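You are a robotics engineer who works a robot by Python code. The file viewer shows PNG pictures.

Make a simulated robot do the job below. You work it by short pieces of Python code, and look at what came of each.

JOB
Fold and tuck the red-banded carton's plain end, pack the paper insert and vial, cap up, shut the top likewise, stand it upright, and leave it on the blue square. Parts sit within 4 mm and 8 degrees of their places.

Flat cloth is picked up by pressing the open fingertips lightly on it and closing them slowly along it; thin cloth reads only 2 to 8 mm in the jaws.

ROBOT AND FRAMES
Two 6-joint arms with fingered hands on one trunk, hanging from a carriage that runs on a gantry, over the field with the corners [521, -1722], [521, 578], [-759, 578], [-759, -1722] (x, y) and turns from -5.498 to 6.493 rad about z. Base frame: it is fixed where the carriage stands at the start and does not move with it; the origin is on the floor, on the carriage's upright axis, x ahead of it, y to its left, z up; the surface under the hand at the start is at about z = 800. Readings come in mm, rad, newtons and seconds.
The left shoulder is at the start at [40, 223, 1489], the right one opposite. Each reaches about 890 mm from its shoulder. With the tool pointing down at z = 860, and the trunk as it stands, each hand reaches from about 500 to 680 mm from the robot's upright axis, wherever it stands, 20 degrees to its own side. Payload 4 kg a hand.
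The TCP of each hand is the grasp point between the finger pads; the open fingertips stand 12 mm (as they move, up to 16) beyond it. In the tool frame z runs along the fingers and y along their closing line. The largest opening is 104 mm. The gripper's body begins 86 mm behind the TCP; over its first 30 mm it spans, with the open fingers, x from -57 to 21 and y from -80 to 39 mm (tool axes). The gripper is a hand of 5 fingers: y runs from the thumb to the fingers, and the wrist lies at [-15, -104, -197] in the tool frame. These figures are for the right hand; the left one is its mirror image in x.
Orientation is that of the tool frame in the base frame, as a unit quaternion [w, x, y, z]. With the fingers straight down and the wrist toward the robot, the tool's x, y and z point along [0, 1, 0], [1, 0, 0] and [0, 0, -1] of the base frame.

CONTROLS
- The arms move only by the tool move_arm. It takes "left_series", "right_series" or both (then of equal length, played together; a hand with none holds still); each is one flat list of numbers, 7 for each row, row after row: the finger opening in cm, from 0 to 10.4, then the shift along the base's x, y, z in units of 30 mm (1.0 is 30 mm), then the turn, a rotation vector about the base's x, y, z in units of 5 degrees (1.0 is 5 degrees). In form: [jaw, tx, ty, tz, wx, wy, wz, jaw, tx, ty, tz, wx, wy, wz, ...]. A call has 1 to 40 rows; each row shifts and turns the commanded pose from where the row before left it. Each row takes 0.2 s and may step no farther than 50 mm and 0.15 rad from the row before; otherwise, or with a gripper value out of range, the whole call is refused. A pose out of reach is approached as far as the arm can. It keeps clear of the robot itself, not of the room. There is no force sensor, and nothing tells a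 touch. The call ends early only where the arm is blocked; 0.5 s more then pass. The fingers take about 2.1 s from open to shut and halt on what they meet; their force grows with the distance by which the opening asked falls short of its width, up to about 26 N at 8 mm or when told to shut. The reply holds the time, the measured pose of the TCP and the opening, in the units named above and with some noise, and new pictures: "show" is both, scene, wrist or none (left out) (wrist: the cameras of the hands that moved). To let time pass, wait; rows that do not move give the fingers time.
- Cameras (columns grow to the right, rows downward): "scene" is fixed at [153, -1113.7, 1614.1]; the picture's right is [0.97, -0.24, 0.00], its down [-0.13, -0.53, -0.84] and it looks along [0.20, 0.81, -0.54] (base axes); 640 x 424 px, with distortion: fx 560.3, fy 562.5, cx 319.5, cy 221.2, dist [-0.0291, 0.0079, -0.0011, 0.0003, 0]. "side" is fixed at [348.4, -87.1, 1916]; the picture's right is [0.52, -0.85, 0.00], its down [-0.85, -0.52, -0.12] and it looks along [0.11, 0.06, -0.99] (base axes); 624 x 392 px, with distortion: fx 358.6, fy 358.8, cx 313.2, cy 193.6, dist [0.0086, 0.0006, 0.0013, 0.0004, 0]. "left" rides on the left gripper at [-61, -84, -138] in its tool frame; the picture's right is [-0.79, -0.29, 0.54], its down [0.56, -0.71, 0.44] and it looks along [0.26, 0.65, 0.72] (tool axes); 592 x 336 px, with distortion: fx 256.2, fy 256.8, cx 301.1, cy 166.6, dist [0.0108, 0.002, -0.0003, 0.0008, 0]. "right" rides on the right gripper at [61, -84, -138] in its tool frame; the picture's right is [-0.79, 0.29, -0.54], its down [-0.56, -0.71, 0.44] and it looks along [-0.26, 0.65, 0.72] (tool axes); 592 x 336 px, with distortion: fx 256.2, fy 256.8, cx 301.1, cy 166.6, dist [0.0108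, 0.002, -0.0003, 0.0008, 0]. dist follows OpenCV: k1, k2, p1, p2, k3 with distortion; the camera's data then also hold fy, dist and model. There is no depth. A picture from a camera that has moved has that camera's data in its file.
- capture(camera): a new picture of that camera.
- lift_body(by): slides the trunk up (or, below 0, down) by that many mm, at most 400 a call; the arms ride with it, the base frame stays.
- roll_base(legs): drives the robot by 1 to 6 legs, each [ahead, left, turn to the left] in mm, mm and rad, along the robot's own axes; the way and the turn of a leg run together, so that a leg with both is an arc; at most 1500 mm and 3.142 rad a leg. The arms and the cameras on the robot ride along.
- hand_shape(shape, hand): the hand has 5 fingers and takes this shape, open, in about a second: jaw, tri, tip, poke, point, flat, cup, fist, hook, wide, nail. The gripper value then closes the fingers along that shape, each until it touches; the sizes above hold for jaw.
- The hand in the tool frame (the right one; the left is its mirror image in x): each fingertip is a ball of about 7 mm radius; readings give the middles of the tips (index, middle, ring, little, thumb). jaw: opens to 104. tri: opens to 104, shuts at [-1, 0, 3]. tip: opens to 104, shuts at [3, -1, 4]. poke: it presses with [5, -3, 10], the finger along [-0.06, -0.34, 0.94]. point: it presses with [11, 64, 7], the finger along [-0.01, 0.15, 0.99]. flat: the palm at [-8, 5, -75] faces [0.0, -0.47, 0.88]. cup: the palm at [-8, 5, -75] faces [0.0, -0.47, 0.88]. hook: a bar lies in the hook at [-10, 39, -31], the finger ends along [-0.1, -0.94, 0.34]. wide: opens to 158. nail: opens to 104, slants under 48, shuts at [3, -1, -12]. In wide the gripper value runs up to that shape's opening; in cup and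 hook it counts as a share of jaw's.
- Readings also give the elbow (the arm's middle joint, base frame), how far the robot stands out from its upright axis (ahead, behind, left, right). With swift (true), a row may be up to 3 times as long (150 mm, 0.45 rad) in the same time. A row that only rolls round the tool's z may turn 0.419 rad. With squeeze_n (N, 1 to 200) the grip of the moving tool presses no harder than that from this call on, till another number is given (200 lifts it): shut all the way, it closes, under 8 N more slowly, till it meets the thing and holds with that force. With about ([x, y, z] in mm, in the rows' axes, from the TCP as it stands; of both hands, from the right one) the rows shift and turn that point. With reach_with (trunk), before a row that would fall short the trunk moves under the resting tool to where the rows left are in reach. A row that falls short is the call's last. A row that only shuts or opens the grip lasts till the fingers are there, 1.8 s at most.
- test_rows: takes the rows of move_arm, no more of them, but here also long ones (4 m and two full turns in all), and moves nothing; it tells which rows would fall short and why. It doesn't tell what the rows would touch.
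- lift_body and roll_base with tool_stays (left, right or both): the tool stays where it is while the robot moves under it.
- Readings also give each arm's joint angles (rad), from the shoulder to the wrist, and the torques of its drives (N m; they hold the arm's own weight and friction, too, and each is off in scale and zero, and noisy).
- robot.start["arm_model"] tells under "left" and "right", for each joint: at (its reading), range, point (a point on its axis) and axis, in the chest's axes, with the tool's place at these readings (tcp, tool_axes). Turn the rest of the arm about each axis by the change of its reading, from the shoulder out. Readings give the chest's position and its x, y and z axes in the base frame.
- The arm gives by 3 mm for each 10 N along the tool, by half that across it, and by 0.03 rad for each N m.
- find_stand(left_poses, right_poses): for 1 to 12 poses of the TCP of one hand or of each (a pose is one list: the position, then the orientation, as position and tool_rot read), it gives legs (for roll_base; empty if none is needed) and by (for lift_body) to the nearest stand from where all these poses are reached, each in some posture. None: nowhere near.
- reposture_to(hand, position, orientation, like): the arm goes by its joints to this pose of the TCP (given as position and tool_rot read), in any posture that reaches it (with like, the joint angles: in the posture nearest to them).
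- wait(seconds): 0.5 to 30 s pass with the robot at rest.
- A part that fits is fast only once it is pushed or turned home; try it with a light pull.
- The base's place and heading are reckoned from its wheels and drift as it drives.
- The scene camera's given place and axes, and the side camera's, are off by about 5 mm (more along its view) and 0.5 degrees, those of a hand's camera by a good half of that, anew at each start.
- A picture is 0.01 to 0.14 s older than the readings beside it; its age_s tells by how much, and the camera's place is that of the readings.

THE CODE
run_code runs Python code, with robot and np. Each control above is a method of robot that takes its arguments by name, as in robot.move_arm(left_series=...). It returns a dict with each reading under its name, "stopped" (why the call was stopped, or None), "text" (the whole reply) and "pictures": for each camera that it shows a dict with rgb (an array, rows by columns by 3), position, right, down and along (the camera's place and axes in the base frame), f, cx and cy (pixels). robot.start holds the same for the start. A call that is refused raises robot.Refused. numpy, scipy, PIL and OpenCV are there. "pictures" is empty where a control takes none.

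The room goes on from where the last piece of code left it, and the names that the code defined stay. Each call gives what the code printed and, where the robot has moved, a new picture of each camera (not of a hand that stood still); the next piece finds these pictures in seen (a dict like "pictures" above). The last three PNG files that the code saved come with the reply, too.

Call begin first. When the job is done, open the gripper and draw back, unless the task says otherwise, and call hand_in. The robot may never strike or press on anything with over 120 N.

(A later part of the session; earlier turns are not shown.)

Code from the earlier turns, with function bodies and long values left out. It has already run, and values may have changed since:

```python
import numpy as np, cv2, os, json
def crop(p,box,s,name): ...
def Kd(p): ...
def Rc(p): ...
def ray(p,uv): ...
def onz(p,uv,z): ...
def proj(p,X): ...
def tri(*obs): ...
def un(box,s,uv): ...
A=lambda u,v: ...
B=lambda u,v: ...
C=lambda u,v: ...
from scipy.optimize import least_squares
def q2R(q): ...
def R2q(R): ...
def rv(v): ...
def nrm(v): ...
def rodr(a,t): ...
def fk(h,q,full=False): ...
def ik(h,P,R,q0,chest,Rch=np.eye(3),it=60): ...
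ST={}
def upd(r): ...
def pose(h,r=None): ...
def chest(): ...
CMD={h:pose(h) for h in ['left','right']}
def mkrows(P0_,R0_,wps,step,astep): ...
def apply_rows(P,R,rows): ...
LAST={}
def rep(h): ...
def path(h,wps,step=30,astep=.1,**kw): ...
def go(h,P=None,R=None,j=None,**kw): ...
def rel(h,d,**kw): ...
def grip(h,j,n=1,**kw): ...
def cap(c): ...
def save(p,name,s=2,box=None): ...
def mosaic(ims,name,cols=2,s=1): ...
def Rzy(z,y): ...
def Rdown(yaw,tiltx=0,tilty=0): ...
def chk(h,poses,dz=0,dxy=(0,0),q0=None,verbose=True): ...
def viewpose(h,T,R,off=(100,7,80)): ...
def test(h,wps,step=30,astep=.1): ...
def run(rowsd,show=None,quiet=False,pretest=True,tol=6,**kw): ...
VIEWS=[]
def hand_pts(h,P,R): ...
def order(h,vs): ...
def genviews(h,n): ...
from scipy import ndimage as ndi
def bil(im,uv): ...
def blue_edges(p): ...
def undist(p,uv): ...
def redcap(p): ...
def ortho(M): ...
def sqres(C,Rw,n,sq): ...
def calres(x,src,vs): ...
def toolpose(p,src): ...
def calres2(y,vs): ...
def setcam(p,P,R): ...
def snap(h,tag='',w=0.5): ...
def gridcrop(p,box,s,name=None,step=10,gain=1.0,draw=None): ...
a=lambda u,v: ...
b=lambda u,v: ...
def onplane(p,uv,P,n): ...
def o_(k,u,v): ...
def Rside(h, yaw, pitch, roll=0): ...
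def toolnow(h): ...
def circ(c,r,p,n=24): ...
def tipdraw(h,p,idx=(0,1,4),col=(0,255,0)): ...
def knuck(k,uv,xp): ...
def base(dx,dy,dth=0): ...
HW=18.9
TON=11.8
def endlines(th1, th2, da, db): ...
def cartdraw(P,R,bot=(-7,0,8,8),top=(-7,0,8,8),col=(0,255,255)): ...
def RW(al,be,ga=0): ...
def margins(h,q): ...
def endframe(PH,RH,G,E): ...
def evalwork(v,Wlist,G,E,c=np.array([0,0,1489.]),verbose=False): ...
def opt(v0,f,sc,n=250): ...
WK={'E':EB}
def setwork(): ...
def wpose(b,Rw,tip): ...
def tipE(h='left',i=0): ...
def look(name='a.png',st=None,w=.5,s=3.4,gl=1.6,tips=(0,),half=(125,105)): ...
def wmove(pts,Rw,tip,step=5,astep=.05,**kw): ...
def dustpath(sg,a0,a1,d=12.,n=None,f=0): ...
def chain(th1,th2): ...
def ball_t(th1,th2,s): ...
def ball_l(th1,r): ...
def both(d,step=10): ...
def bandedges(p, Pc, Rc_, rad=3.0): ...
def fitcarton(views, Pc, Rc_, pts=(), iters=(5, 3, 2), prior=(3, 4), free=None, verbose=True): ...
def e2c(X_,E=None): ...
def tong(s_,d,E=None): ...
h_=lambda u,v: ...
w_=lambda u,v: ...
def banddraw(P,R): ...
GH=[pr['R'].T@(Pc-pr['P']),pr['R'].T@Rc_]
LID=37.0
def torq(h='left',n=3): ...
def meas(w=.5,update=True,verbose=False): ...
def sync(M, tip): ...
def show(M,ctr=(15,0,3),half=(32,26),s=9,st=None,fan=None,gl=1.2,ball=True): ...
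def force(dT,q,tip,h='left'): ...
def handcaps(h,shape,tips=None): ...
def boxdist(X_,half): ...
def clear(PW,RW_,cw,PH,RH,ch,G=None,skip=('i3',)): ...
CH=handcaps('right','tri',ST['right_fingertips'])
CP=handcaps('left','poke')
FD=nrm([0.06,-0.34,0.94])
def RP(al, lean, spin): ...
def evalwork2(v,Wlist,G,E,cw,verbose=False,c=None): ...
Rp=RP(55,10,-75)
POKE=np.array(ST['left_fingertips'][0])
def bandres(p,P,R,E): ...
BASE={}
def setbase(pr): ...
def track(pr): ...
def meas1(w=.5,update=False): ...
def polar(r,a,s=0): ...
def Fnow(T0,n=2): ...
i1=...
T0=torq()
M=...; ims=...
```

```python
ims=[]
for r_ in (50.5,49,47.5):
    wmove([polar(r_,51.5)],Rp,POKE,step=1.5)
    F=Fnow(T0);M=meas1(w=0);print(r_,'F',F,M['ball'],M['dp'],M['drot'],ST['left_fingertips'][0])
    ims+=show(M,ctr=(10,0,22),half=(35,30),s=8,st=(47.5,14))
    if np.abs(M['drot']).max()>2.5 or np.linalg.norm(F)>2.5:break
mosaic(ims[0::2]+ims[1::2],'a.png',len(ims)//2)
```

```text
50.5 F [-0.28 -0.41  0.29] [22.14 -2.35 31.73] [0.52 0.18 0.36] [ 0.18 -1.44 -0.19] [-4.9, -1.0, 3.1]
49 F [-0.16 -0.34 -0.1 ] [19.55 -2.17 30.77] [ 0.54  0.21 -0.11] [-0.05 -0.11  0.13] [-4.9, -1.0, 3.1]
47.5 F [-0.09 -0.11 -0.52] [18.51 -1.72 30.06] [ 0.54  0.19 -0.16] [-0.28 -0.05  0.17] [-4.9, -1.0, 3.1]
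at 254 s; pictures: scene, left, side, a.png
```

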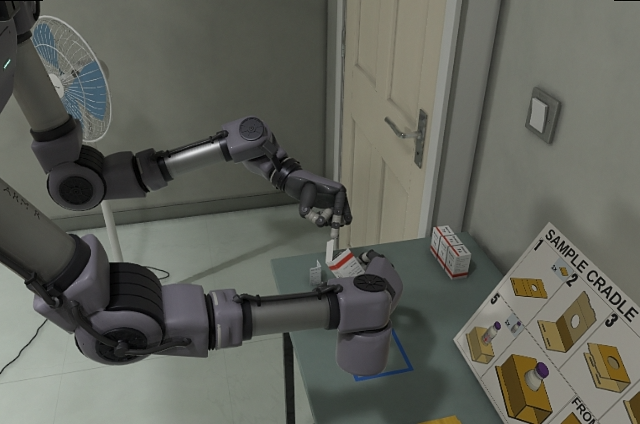

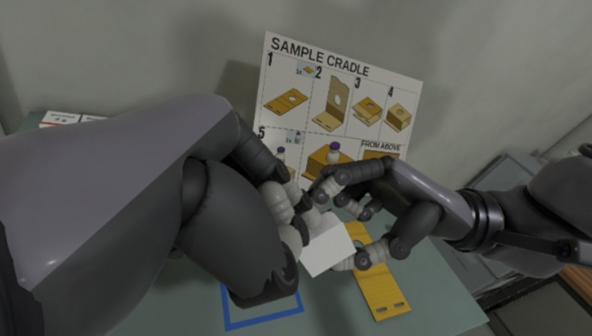

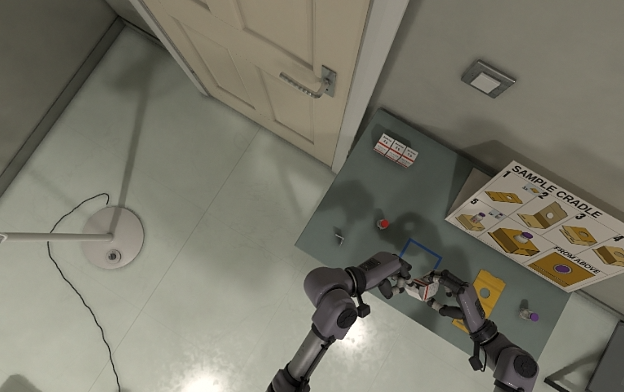

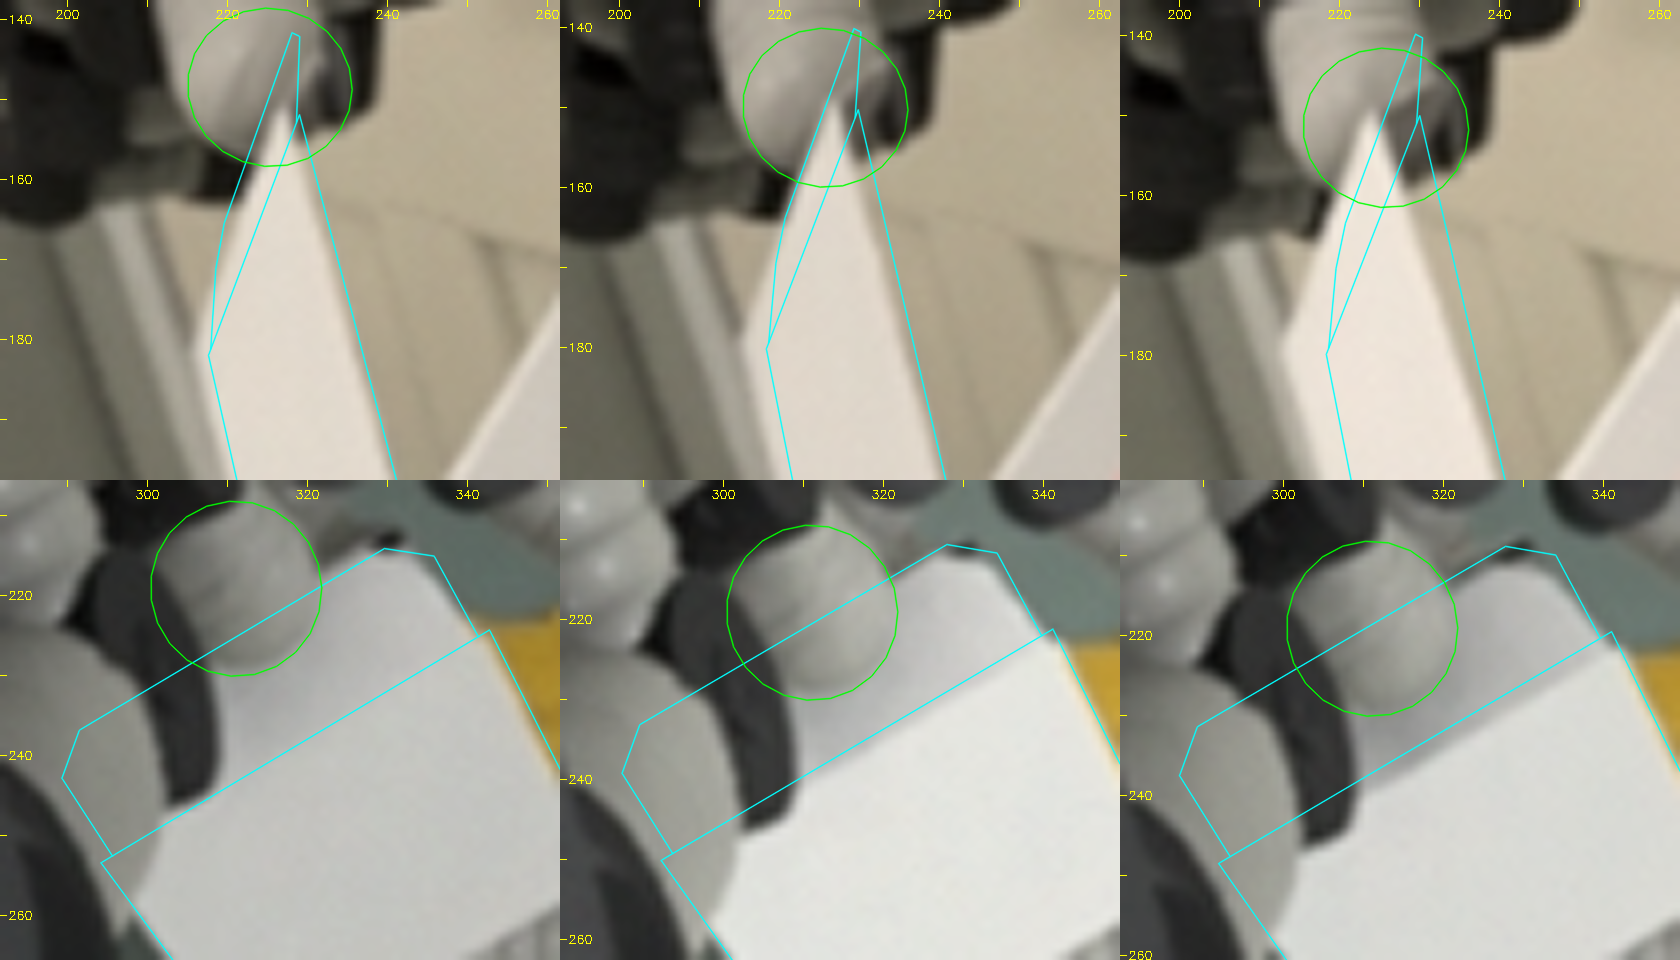

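```python
wmove([polar(46,52),polar(44.5,52)],Rp,POKE,step=1.5)
M=meas1();print(M['ball'],M['dp'],M['drot']);ims=show(M,ctr=(10,0,22),half=(35,30),s=12,fan=(38,(60,80,100)))
wmove([polar(55,52),polar(70,58,10)],Rp,POKE,step=5)
M=meas1();print(M['ball'],M['dp'],M['drot']);ims+=show(M,ctr=(10,0,22),half=(35,30),s=12)
mosaic(ims,'a.png')
```

```text
[16.23 -2.06 27.1 ] [ 0.6   0.22 -0.11] [-0.07 -0.32  0.01]
[40.83  8.16 37.52] [ 0.54  0.22 -0.1 ] [-0.09 -0.2  -0.05]
at 258 s; pictures: scene, left, side, a.png
```

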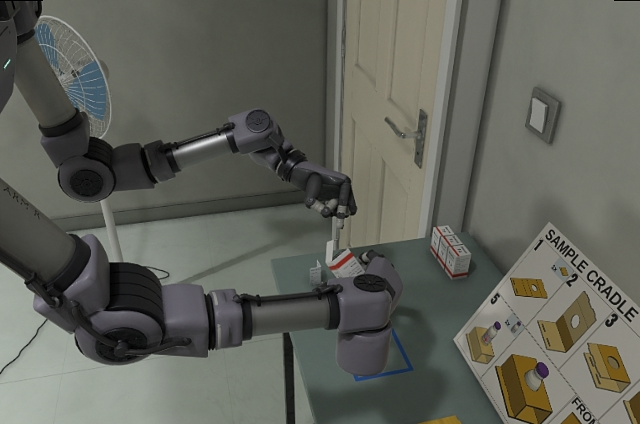

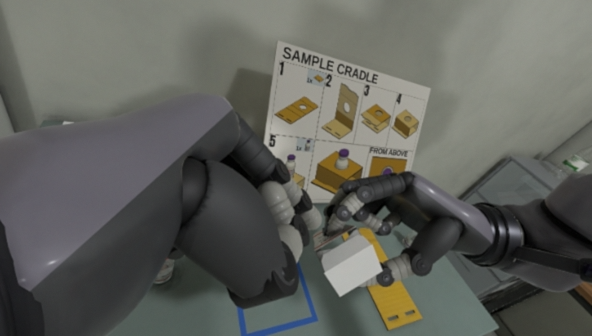

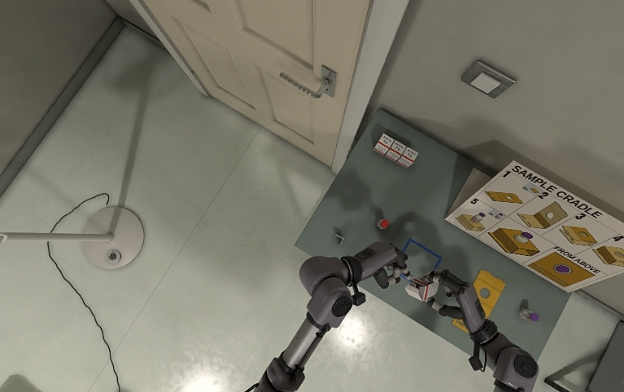

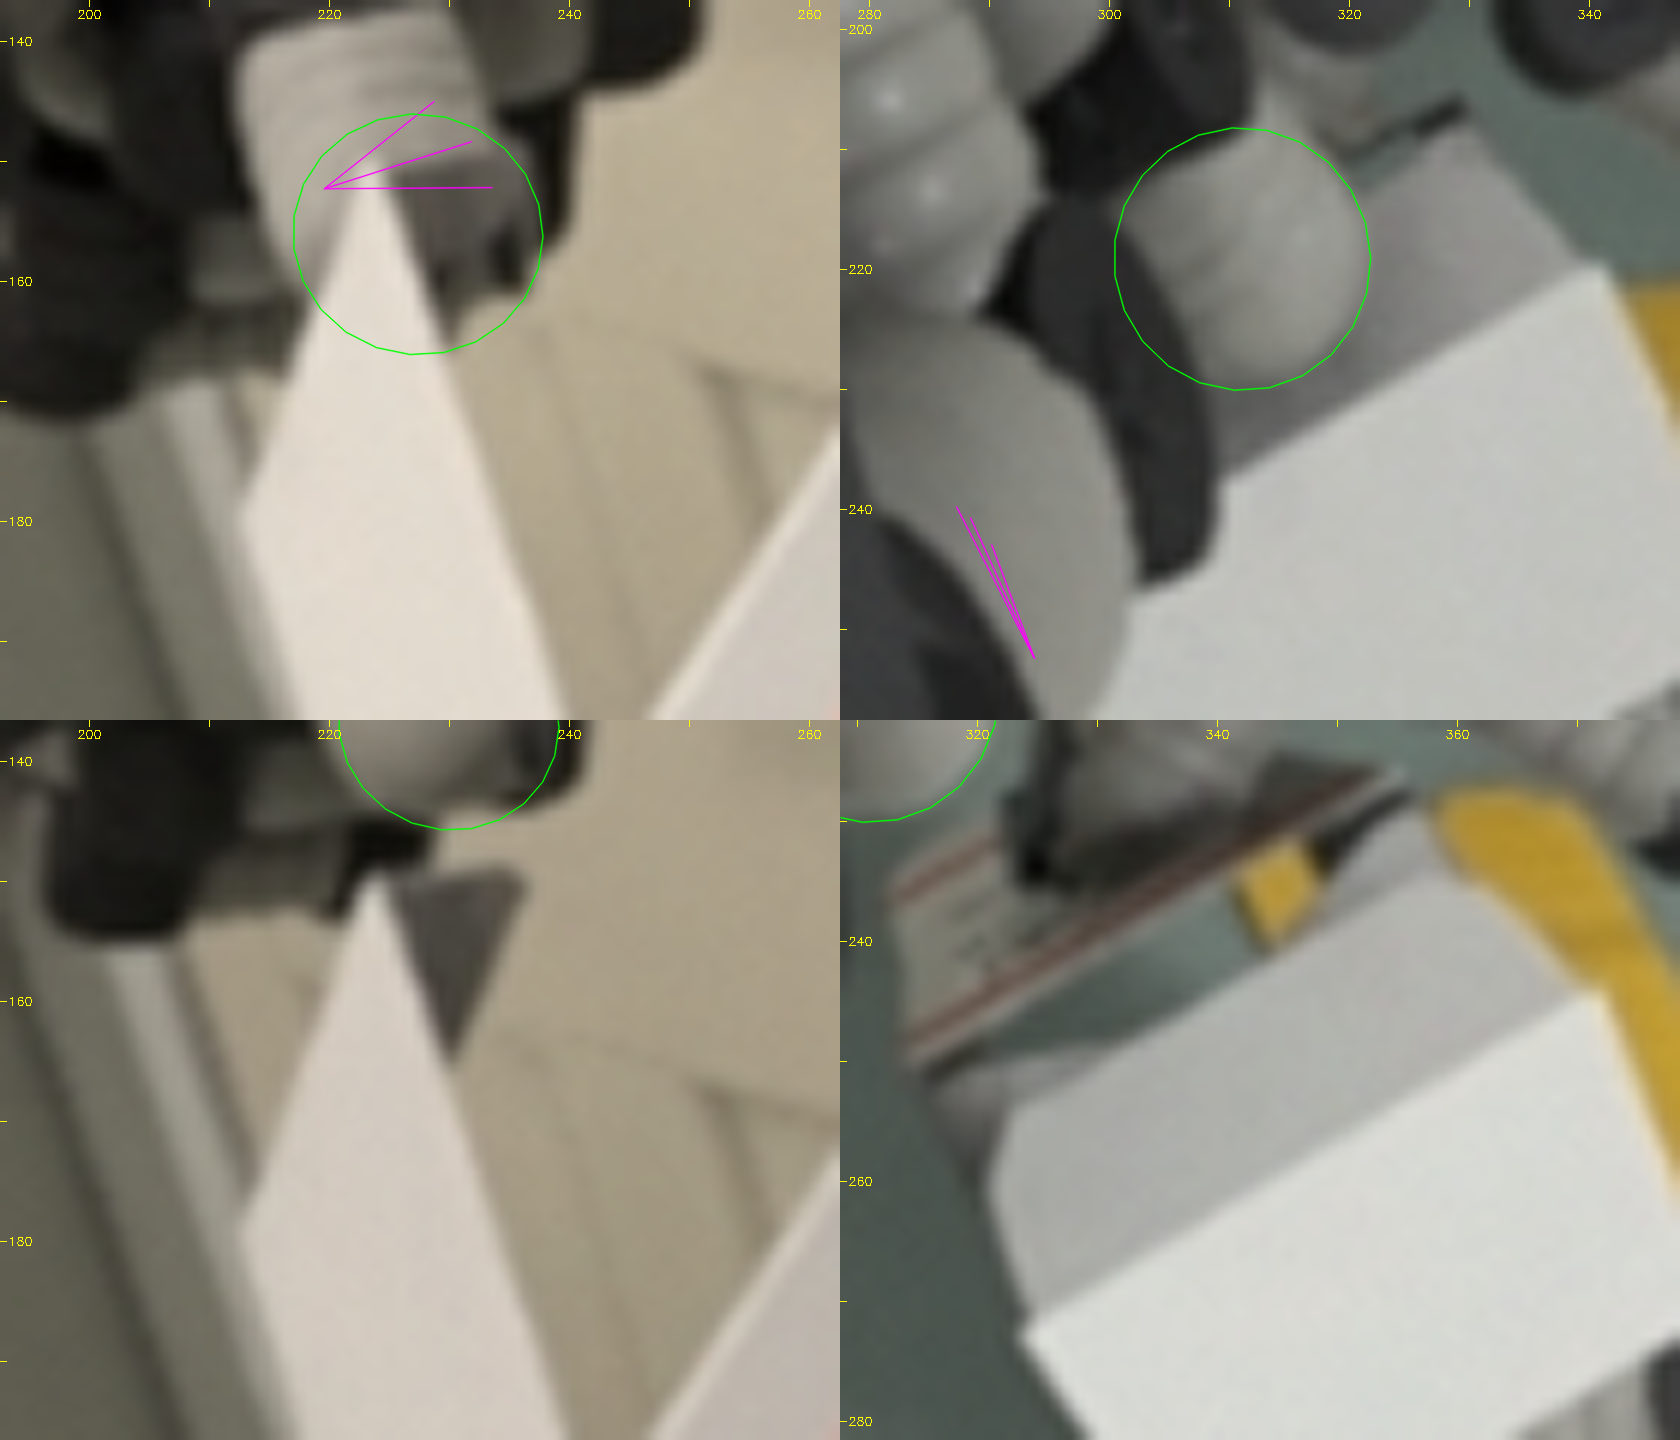

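```python
def lidmodel(x):
    th1,th2,L,Tn=x[:4];a=np.radians(th1);b_=a+np.radians(th2)
    h=np.array([-HW,0,0]);K=h+L*np.array([np.sin(a),0,np.cos(a)]);u=np.array([np.sin(b_),0,np.cos(b_)]);s=np.array([0,1.,0])
    return h,K,u,s,Tn
def lidedges(x):
    h,K,u,s,Tn=lidmodel(x)
    return dict(K=(K-15*s,K+15*s),tip=(K+u*Tn-11*s,K+u*Tn+11*s),ln=(h+(K-h)*.3-HW*s,h+(K-h)*.92-HW*s),lf=(h+(K-h)*.3+HW*s,h+(K-h)*.92+HW*s),
      tn=(K+u*2.5-17.6*s,K+u*(Tn-3.5)-17.0*s),tf=(K+u*2.5+17.6*s,K+u*(Tn-3.5)+17.0*s))
def edgesearch(p,A_,B_,rad,n=9,rng_=(0,1),thr=3):
    im=ndi.gaussian_filter(p['rgb'].astype(float),(.5,.5,0));uv=proj(p,[A_+(B_-A_)*t for t in np.linspace(*rng_,n)]);d=nrm(uv[-1]-uv[0]);nn=np.array([-d[1],d[0]]);out=[]
    ss=np.arange(-rad-1.5,rad+1.51,.25)
    for t,c_ in zip(np.linspace(*rng_,n),uv):
        pts=c_+ss[:,None]*nn;v=np.array([bil(im[...,k],pts) for k in range(3)]);g=np.linalg.norm(np.gradient(ndi.gaussian_filter1d(v,1.5,axis=1),axis=1),axis=0)*4
        k=np.argmax(g[5:-5])+5
        if g[k]<thr or k in (5,len(g)-6):continue
        w=g[k-4:k+5]**3;out.append((t,c_+nn*(w*ss[k-4:k+5]).sum()/w.sum(),nn))
    return out
def fitlid(M,x0,useR,useL=(),freeLT=False,iters=(4,2.5,1.5)):
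    x=np.r_[x0[0],x0[1],LID,TON,0,0,0].astype(float);Re=M['Re']
    for rad in iters:
        obs=[]
        for p,use,k in [(M['pr'],useR,0),(M['pl'],useL,1)]:
            for u_ in use:
                nme,rg=(u_,(0,1)) if isinstance(u_,str) else u_
                A_,B_=lidedges(x)[nme];Pe=M['Pe']+(M['of']+x[4:7] if k else 0)
                obs+=[(p,k,nme,*o) for o in edgesearch(p,Pe+Re@A_,Pe+Re@B_,rad,rng_=rg)]
        def res(x):
            Ed=lidedges(x);o=[]
            for p,k,nme,t,uv,nn in obs:
                A_,B_=Ed[nme];o.append((proj(p,M['Pe']+(M['of']+x[4:7] if k else 0)+Re@(A_+(B_-A_)*t))[0]-uv)@nn)
            w=.3 if freeLT else 30
            return np.r_[o,(x[2]-LID)*w,(x[3]-TON)*w,x[4:7]*.5]
        s_=least_squares(res,x,loss='soft_l1',f_scale=.4);x=s_.x
    rho=np.hypot(x[2]+x[3]*np.cos(np.radians(x[1])),x[3]*np.sin(np.radians(x[1])))
    print('th1,th2,L,T,off',x,'rho %.1f'%rho,'n',len(obs),'rms %.2f'%np.sqrt(np.mean(res(x)**2)));M['x']=x;return x
def showlid(M,x,ctr=(8,0,20),half=(35,30),s=12,gl=1.2):
    ims=[]
    for p,k,g in [(M['pr'],0,1.05),(M['pl'],1,gl)]:
        Pe=M['Pe']+(M['of']+x[4:7] if k else 0);Re=M['Re']
        dr=[(np.array(e)@Re.T+Pe,(0,255,255)) for e in lidedges(x).values()]
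        dr.append((np.array([[HW,-HW,0],[HW,HW,0]])@Re.T+Pe,(255,0,255)))
        u=proj(p,Pe+Re@np.array(ctr,float))[0];bx=(int(u[0]-half[0]),int(u[1]-half[1]));p['box']=bx;p['s']=s
        ims.append(gridcrop(p,(*bx,bx[0]+2*half[0],bx[1]+2*half[1]),s,gain=g,draw=dr))
    return ims
x=fitlid(M,(42,82),['K',('tip',(0,.6)),'ln','lf','tn'],['K',('tip',(.4,1)),'ln','lf','tn','tf'],freeLT=True)
mosaic(showlid(M,x),'a.png')
```

```text
th1,th2,L,T,off [41.43 80.34 37.84 10.81  0.78  0.18  0.2 ] rho 41.1 n 99 rms 0.36
at 258 s; pictures: a.png
```

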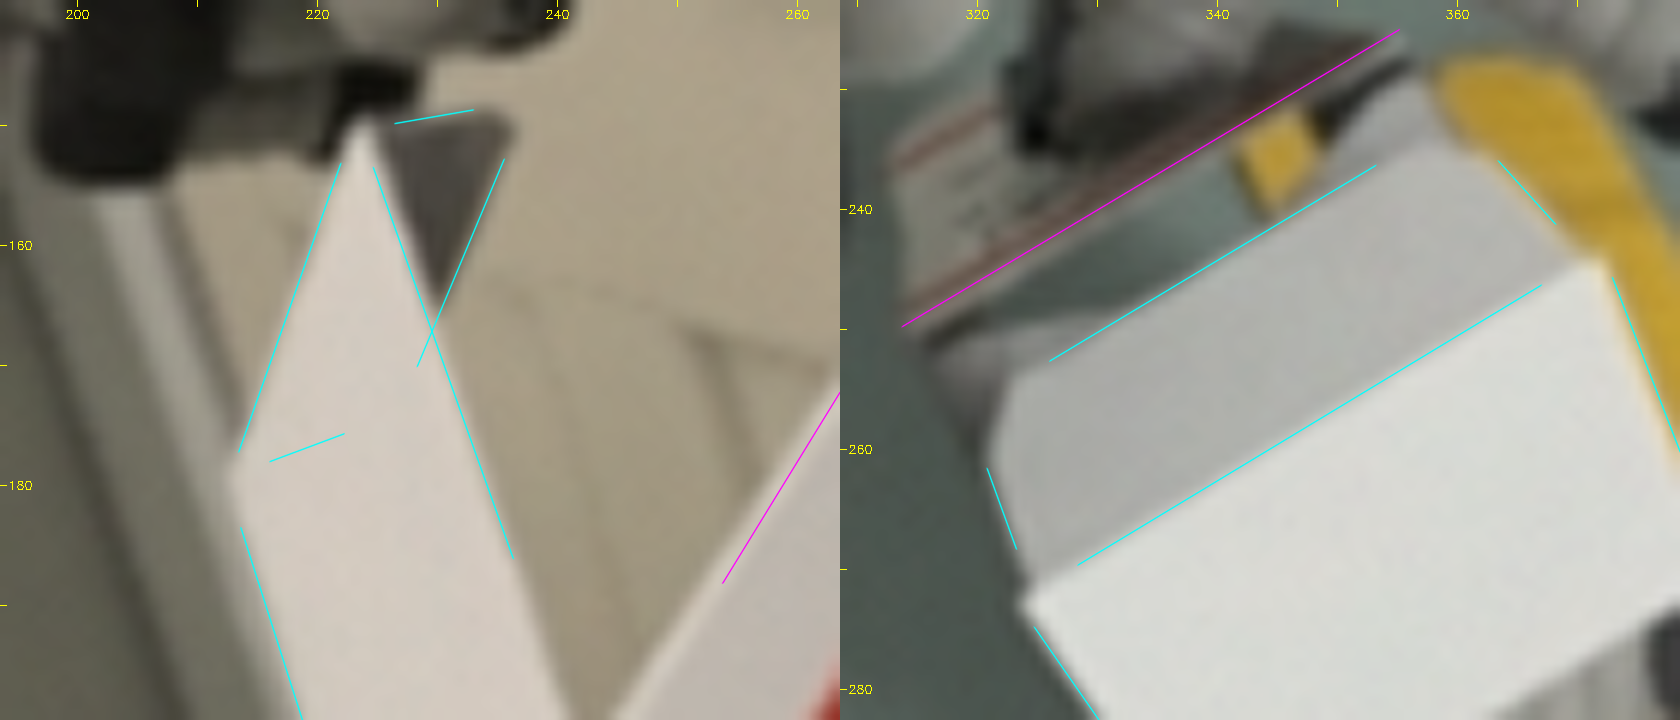

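```python
LID=37.5;TON=11.1
def bend(r_,a_,x0,r0=47):
    wmove([polar(55,a_+2),polar(r0,a_+1)],Rp,POKE,step=5,quiet=True) if False else wmove([polar(55,a_+2),polar(r0,a_+1)],Rp,POKE,step=5)
    wmove([polar(r_,a_)],Rp,POKE,step=1.2)
    M0=meas1();print('ball',M0['ball'],M0['dp'],M0['drot'])
    wmove([polar(52,a_),polar(70,58,10)],Rp,POKE,step=5)
    M=meas1()
    x=fitlid(M,x0,['K',('tip',(0,.6)),'ln','lf','tn'],['K',('tip',(.4,1)),'ln','lf','tn','tf'])
    mosaic(showlid(M,x),'a.png');return M,x
M,x=bend(42.3,50,(39,95))
```

```text
ball [13.2  -0.52 27.2 ] [ 0.44  0.03 -0.11] [-1.13 -0.26  0.05]
th1,th2,L,T,off [40.98 93.91 37.5  11.1   0.61  0.21  0.18] rho 38.4 n 99 rms 0.38
at 264 s; pictures: scene, side, a.png
```

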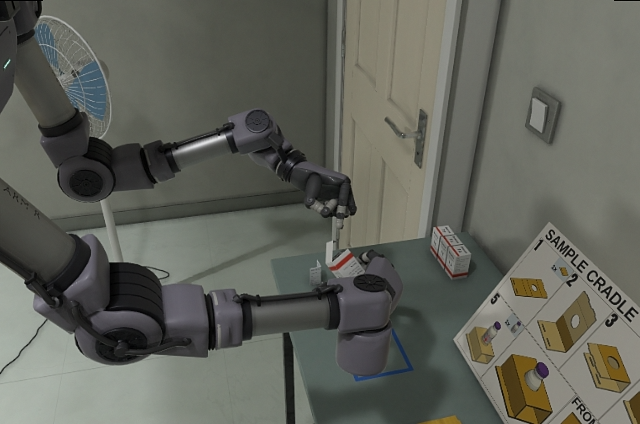

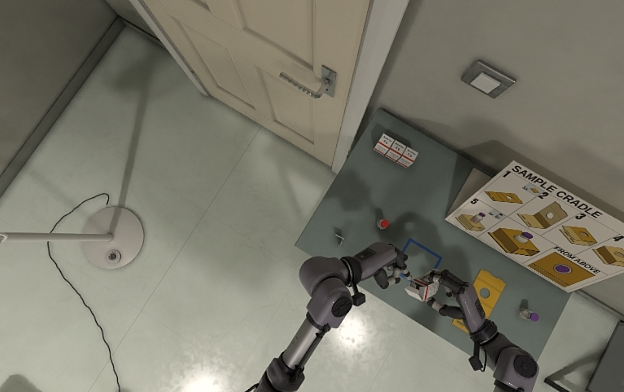

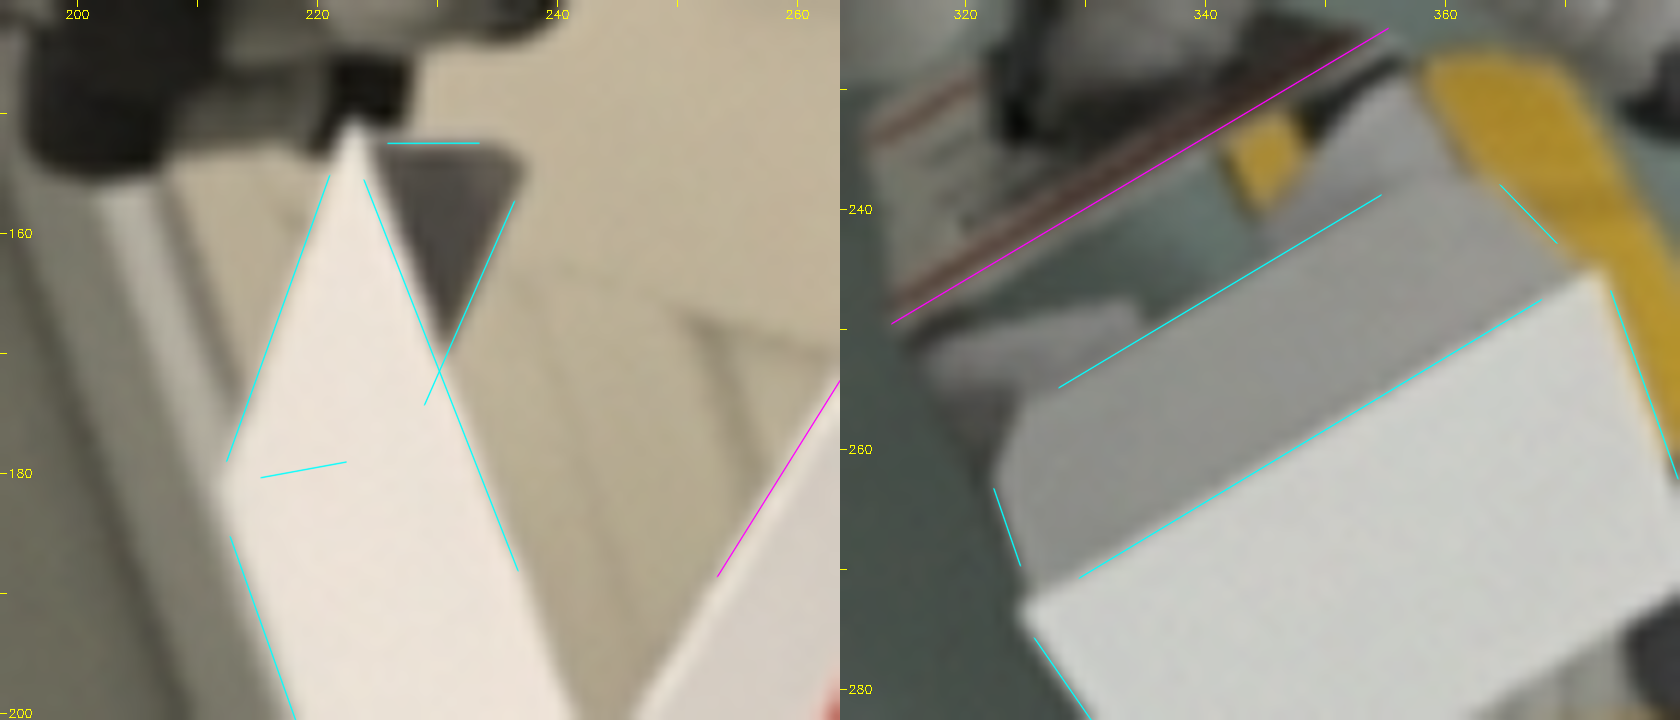

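```python
M,x=bend(41.5,50,(41,99))
```

```text
ball [14.46 -0.39 26.35] [ 0.39  0.14 -0.12] [-0.77 -0.56 -0.  ]
th1,th2,L,T,off [ 39.28 103.74  37.5   11.1    0.81   0.28  -0.  ] rho 36.5 n 99 rms 0.42
at 269 s; pictures: scene, side, a.png
```

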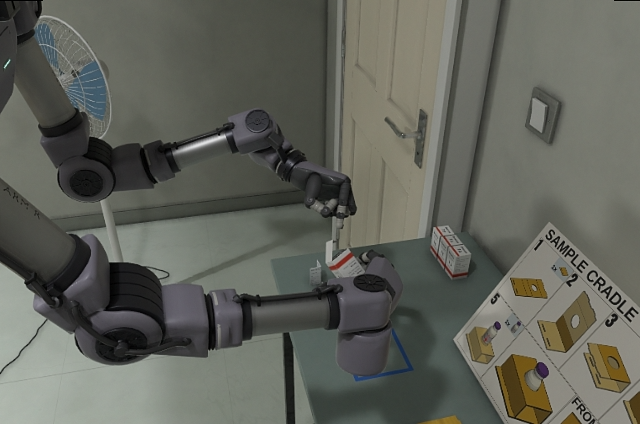

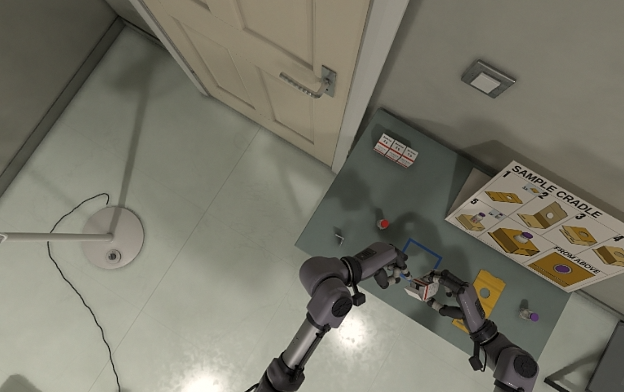

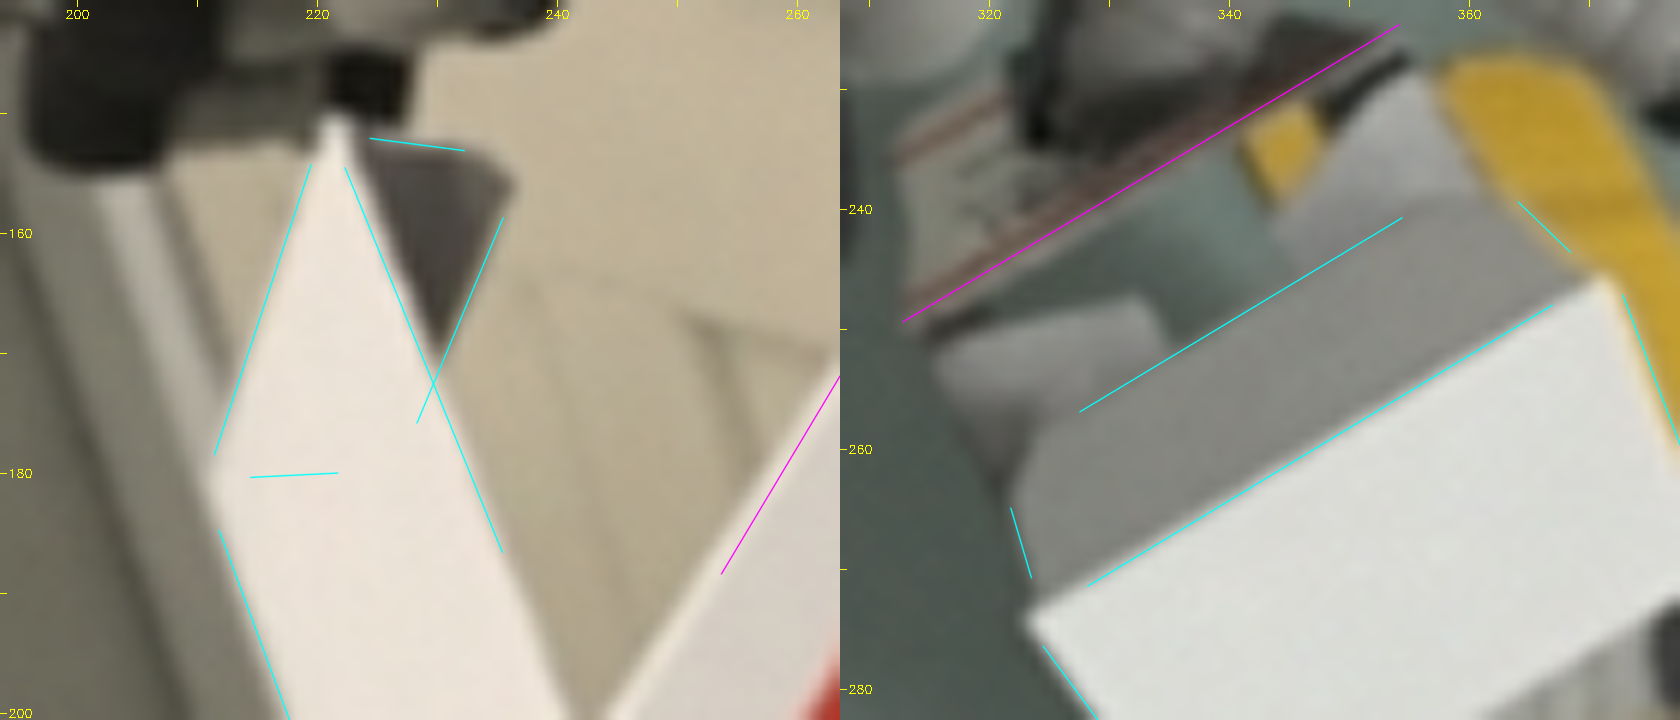

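```python
print(WK['R'])
def checkW(lst,tip,cw):
    ps=[wpose(b_,R_,tip) for b_,R_ in lst];o=chk('left',ps,verbose=False)
    for (b_,R_),(P,R),oo in zip(lst,ps,o):
        print(np.array(b_).round(0),oo[0].round(2),'e %.3f/%.3f m %.2f'%(oo[1],oo[3],oo[4]),{k:(tuple(str(a) for a in v) if isinstance(v,tuple) else int(v)) for k,v in clear(P,R,cw,*CMD['right'],CH,GH).items()})
for lean,spin,al in [(75,-90,0),(75,-90,20),(70,-70,20),(65,-90,45)]:
    Rs=RP(al,lean,spin);print(lean,spin,al,Rs@FD)
    checkW([([40,50,60],Rp),([10,55,25],Rs),(polar(29,57,10),Rs)],POKE,CP)
```

```text
[[ 0.86 -0.11 -0.5 ]
 [ 0.39  0.77  0.5 ]
 [ 0.33 -0.63  0.71]]
75 -90 0 [ 0.06 -0.96 -0.26]
[40 50 60] [ 0.09  0.18  0.    1.69  1.09 -1.03  0.16] e 0.000/0.000 m 0.37 {'hh': ('88.3', 'i3', 'i3'), 'cart': ('72.6', 'i2'), 'zW': 1024, 'zH': 984, 'xmax': 462}
[10 55 25] [ 0.44  0.01  0.    0.03  2.86 -1.63 -1.25] e 0.265/0.265 m 0.00 {'hh': ('64.6', 'i3', 'i3'), 'cart': ('47.2', 't1'), 'zW': 834, 'zH': 984, 'xmax': 462}
[ 5. 10. 16.] [ 0.46 -0.05  0.    0.03  2.86 -1.61 -1.31] e 0.232/0.232 m 0.00 {'hh': ('32.4', 'i3', 'i3'), 'cart': ('8.2', 't1'), 'zW': 855, 'zH': 984, 'xmax': 462}
75 -90 20 [-0.03 -0.96 -0.26]
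[40 50 60] [ 0.09  0.18  0.    1.69  1.09 -1.03  0.16] e 0.000/0.000 m 0.37 {'hh': ('88.3', 'i3', 'i3'), 'cart': ('72.6', 'i2'), 'zW': 1024, 'zH': 984, 'xmax': 462}
[10 55 25] [ 0.13  0.06  0.    0.76  2.84 -1.02 -0.87] e 0.000/0.000 m 0.03 {'hh': ('64.4', 'i3', 'i3'), 'cart': ('47.1', 'i2'), 'zW': 880, 'zH': 984, 'xmax': 462}
[ 5. 10. 16.] [ 0.09 -0.01  0.    0.91  2.79 -0.91 -0.89] e 0.000/0.000 m 0.07 {'hh': ('32.1', 'i3', 'i3'), 'cart': ('9.4', 'i2'), 'zW': 900, 'zH': 984, 'xmax': 462}
70 -70 20 [-0.06 -0.94 -0.34]
[40 50 60] [ 0.09  0.18  0.    1.69  1.09 -1.03  0.16] e 0.000/0.000 m 0.37 {'hh': ('88.3', 'i3', 'i3'), 'cart': ('72.6', 'i2'), 'zW': 1024, 'zH': 984, 'xmax': 462}
[10 55 25] [ 0.2   0.05  0.    0.6   2.86 -1.32 -1.2 ] e 0.121/0.121 m 0.00 {'hh': ('64.5', 'i3', 'i3'), 'cart': ('47.4', 'i2'), 'zW': 840, 'zH': 984, 'xmax': 462}
[ 5. 10. 16.] [ 0.3  -0.01  0.    0.43  2.86 -1.39 -1.26] e 0.097/0.097 m 0.00 {'hh': ('32.4', 'i3', 'i3'), 'cart': ('10.9', 't1'), 'zW': 860, 'zH': 984, 'xmax': 462}
65 -90 45 [-0.25 -0.91 -0.34]
[40 50 60] [ 0.09  0.18  0.    1.69  1.09 -1.03  0.16] e 0.000/0.000 m 0.37 {'hh': ('88.3', 'i3', 'i3'), 'cart': ('72.6', 'i2'), 'zW': 1024, 'zH': 984, 'xmax': 462}
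[10 55 25] [-0.05  0.11  0.    1.42  1.85 -0.6   0.18] e 0.000/0.000 m 0.30 {'hh': ('64.1', 'i3', 'i3'), 'cart': ('46.6', 'i2'), 'zW': 931, 'zH': 984, 'xmax': 462}
[ 5. 10. 16.] [-0.06 -0.    0.    1.52  1.61 -0.57  0.32] e 0.000/0.000 m 0.19 {'hh': ('31.9', 'i3', 'i3'), 'cart': ('9.9', 'i2'), 'zW': 951, 'zH': 984, 'xmax': 462}
at 269 s; pictures: none, as the robot has not moved
```

```python
Rs=RP(45,68,-90)
checkW([([40,50,55],Rp),([22,55,32],Rs),(polar(27.5,60,30),Rs),(polar(27.5,60,13),Rs)],POKE,CP)
wmove([[40,50,55]],Rp,POKE,step=12)
wmove([[22,55,32]],Rs,POKE,step=10,astep=.08)
wmove([polar(30,60,34)],Rs,POKE,step=8)
M=meas(update=False,verbose=True);print(M['ball'],M['dp'],M['drot'],M['of'])
mosaic(show(M,ctr=(5,10,15),half=(50,45),s=8,st=(39.3,103.7)),'a.png')
```

```text
[40 50 55] [ 0.1   0.17  0.    1.67  1.08 -1.03  0.15] e 0.000/0.000 m 0.36 {'hh': ('84.2', 'i3', 'i3'), 'cart': ('68.6', 'i2'), 'zW': 1021, 'zH': 984, 'xmax': 462}
[22 55 32] [-0.04  0.13  0.    1.41  1.9  -0.59  0.19] e 0.000/0.000 m 0.32 {'hh': ('68.1', 'i3', 'i3'), 'cart': ('51.1', 'i2'), 'zW': 937, 'zH': 984, 'xmax': 462}
[ 5. 30. 14.] [-0.04  0.05  0.    1.42  1.82 -0.58  0.19] e 0.000/0.000 m 0.24 {'hh': ('40.0', 'i3', 'i3'), 'cart': ('19.4', 'i2'), 'zW': 934, 'zH': 984, 'xmax': 462}
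[ 5. 13. 14.] [-0.06  0.01  0.    1.48  1.72 -0.57  0.26] e 0.000/0.000 m 0.20 {'hh': ('31.3', 'i3', 'i3'), 'cart': ('8.2', 'i2'), 'zW': 945, 'zH': 984, 'xmax': 462}
fit d [ 1.54 -1.2  -0.25  0.17 -0.55  2.66] offs [0. 0. 0.] extra [] n [50, 0] rms 0.09
[ 8.23 33.98 15.  ] [ 1.54 -1.2  -0.25] [ 0.17 -0.55  2.66] [0. 0. 0.]
at 275 s; pictures: scene, left, side, a.png
```

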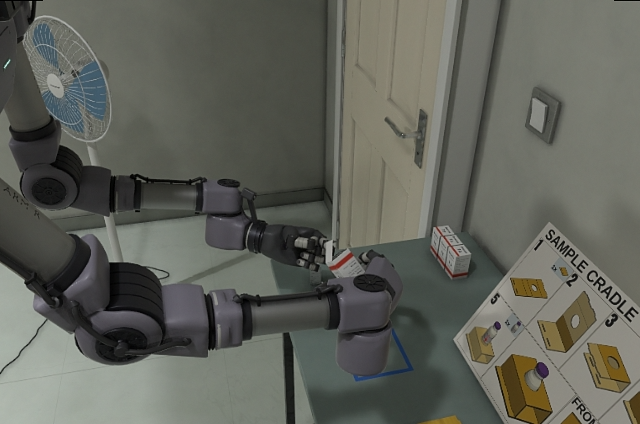

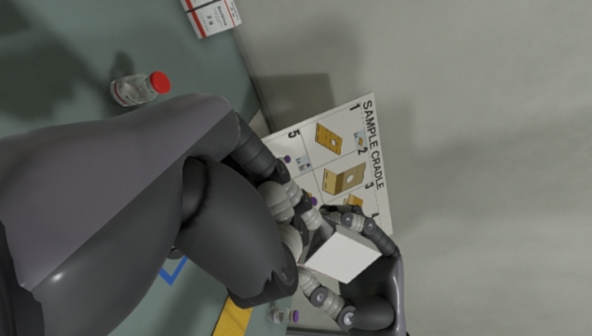

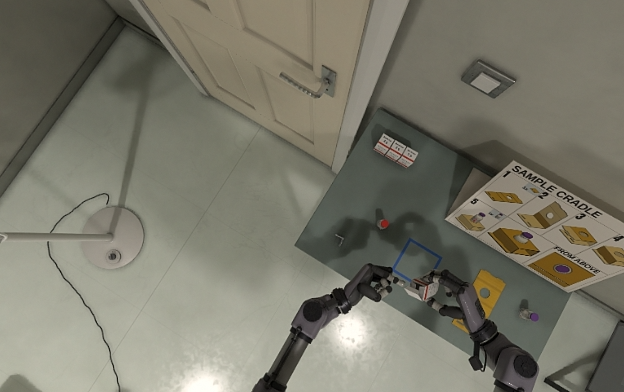

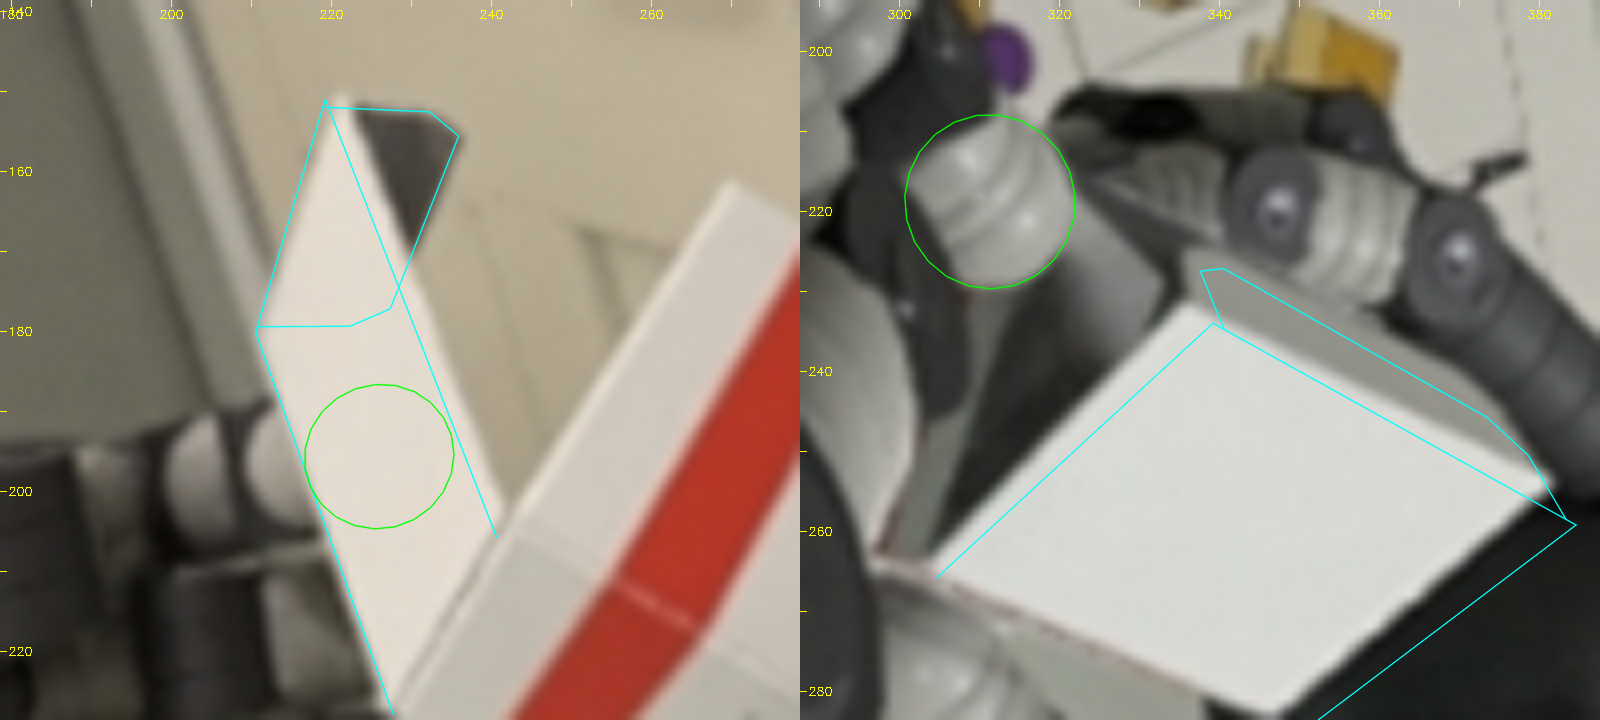

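```python
M=meas1();sync(M,POKE)
UR=['K',('tip',(0,.6)),'ln','lf','tn']
x=fitlid(M,(39.3,103.7),UR)
wmove([polar(26,60,32),polar(26,60,13)],Rs,POKE,step=4)
ims=[]
for r_ in (26,28,29.5,30.5):
    wmove([polar(r_,59,13)],Rs,POKE,step=1)
    M=meas1();print(r_,M['ball'],M['drot']);x=fitlid(M,x[:2],UR)
    ims+=showlid(M,x,s=6)
    if x[1]<97:break
mosaic(ims,'a.png',4)
```

```text
ball [ 8.81 32.13 15.18] off [ 0.17 -0.19 -2.48]
th1,th2,L,T,off [ 39.45 102.01  37.5   11.1    0.     0.     0.  ] rho 36.8 n 45 rms 0.30
26 [ 3.56 14.64 12.25] [-1.62 -1.16 -0.19]
th1,th2,L,T,off [ 39.33 101.62  37.5   11.1    0.     0.     0.  ] rho 36.9 n 44 rms 0.42
28 [ 5.25 14.36 13.65] [-1.69 -1.1  -0.24]
th1,th2,L,T,off [ 39.34 100.93  37.5   11.1    0.     0.     0.  ] rho 37.0 n 44 rms 0.39
29.5 [ 6.61 15.08 14.27] [-1.68 -1.06 -0.16]
th1,th2,L,T,off [39.1  90.23 37.5  11.1   0.    0.    0.  ] rho 39.1 n 44 rms 0.38
at 281 s; pictures: scene, left, side, a.png
```

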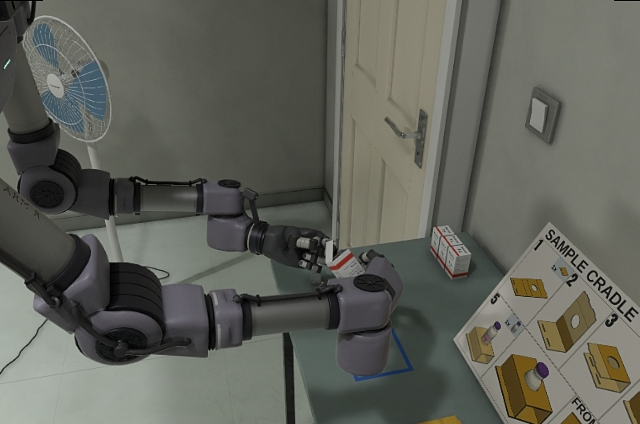

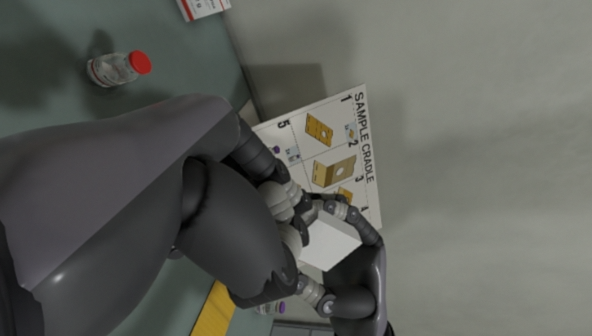

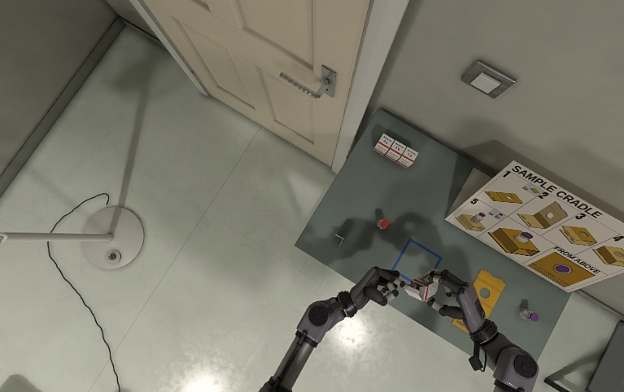

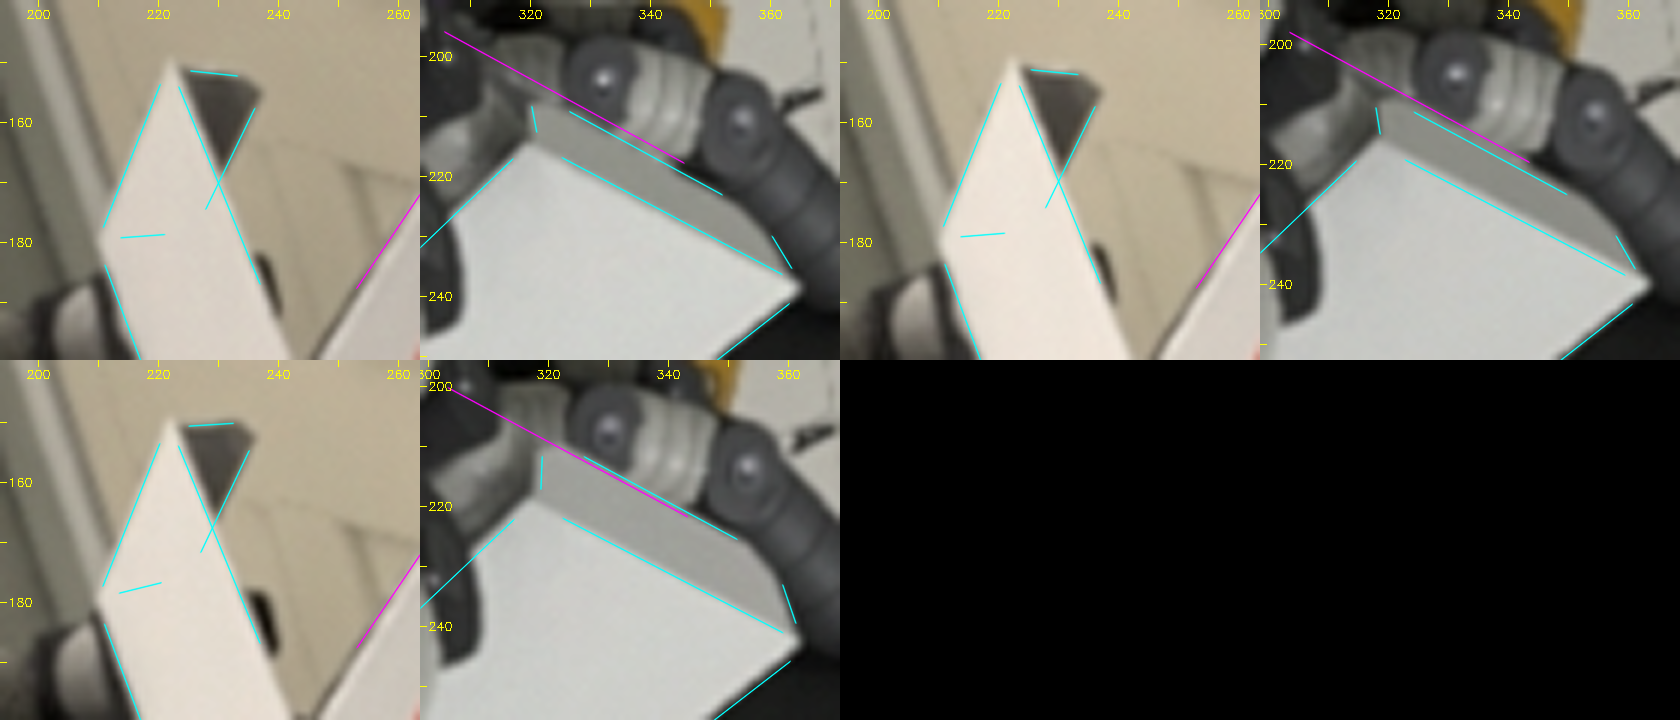

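```python
wmove([polar(27,60,13),polar(27,60,35),[15,55,35]],Rs,POKE,step=4)
Rq=RP(25,10,-75)
checkW([([10,45,65],Rq),([-12,0,45],Rq),([12,0,5],Rq)],POKE,CP)
wmove([[10,45,65]],Rq,POKE,step=10,astep=.08)
wmove([[-12,0,48]],Rq,POKE,step=10)
M=meas1();sync(M,POKE);x=fitlid(M,(39,90),UR)
RB=5.0
wmove([ball_l(t,31) for t in (28,36,44,52,60,66)],Rq,POKE,step=5)
M=meas1();print(M['ball'],M['drot']);x=fitlid(M,(66,90),UR)
mosaic(showlid(M,x,ctr=(14,0,8)),'a.png')
```

```text
[10 45 65] [-0.21  0.06  0.    1.85  1.21 -0.47 -0.28] e 0.000/0.000 m 0.25 {'hh': ('90.6', 'i3', 'i3'), 'cart': ('72.7', 'i2'), 'zW': 1019, 'zH': 984, 'xmax': 462}
[-12   0  45] [-0.22 -0.13  0.    1.88  1.04 -0.53 -0.29] e 0.000/0.000 m 0.06 {'hh': ('65.5', 'i3', 'i3'), 'cart': ('47.6', 'i2'), 'zW': 1027, 'zH': 984, 'xmax': 462}
[12  0  5] [-0.1  -0.13  0.    1.7   1.11 -0.49 -0.36] e 0.000/0.000 m 0.06 {'hh': ('19.5', 'i3', 'i3'), 'cart': ('7.6', 'i2'), 'zW': 1007, 'zH': 984, 'xmax': 462}
ball [-12.47   1.18  46.82] off [ 0.91 -0.22 -1.25]
th1,th2,L,T,off [38.34 90.63 37.5  11.1   0.    0.    0.  ] rho 39.0 n 43 rms 0.39
[ 8.27  0.36 17.45] [-0.78 -0.75  0.1 ]
th1,th2,L,T,off [71.21 93.09 37.5  11.1   0.    0.    0.  ] rho 38.5 n 40 rms 0.42
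at 292 s; pictures: scene, left, side, a.png
```

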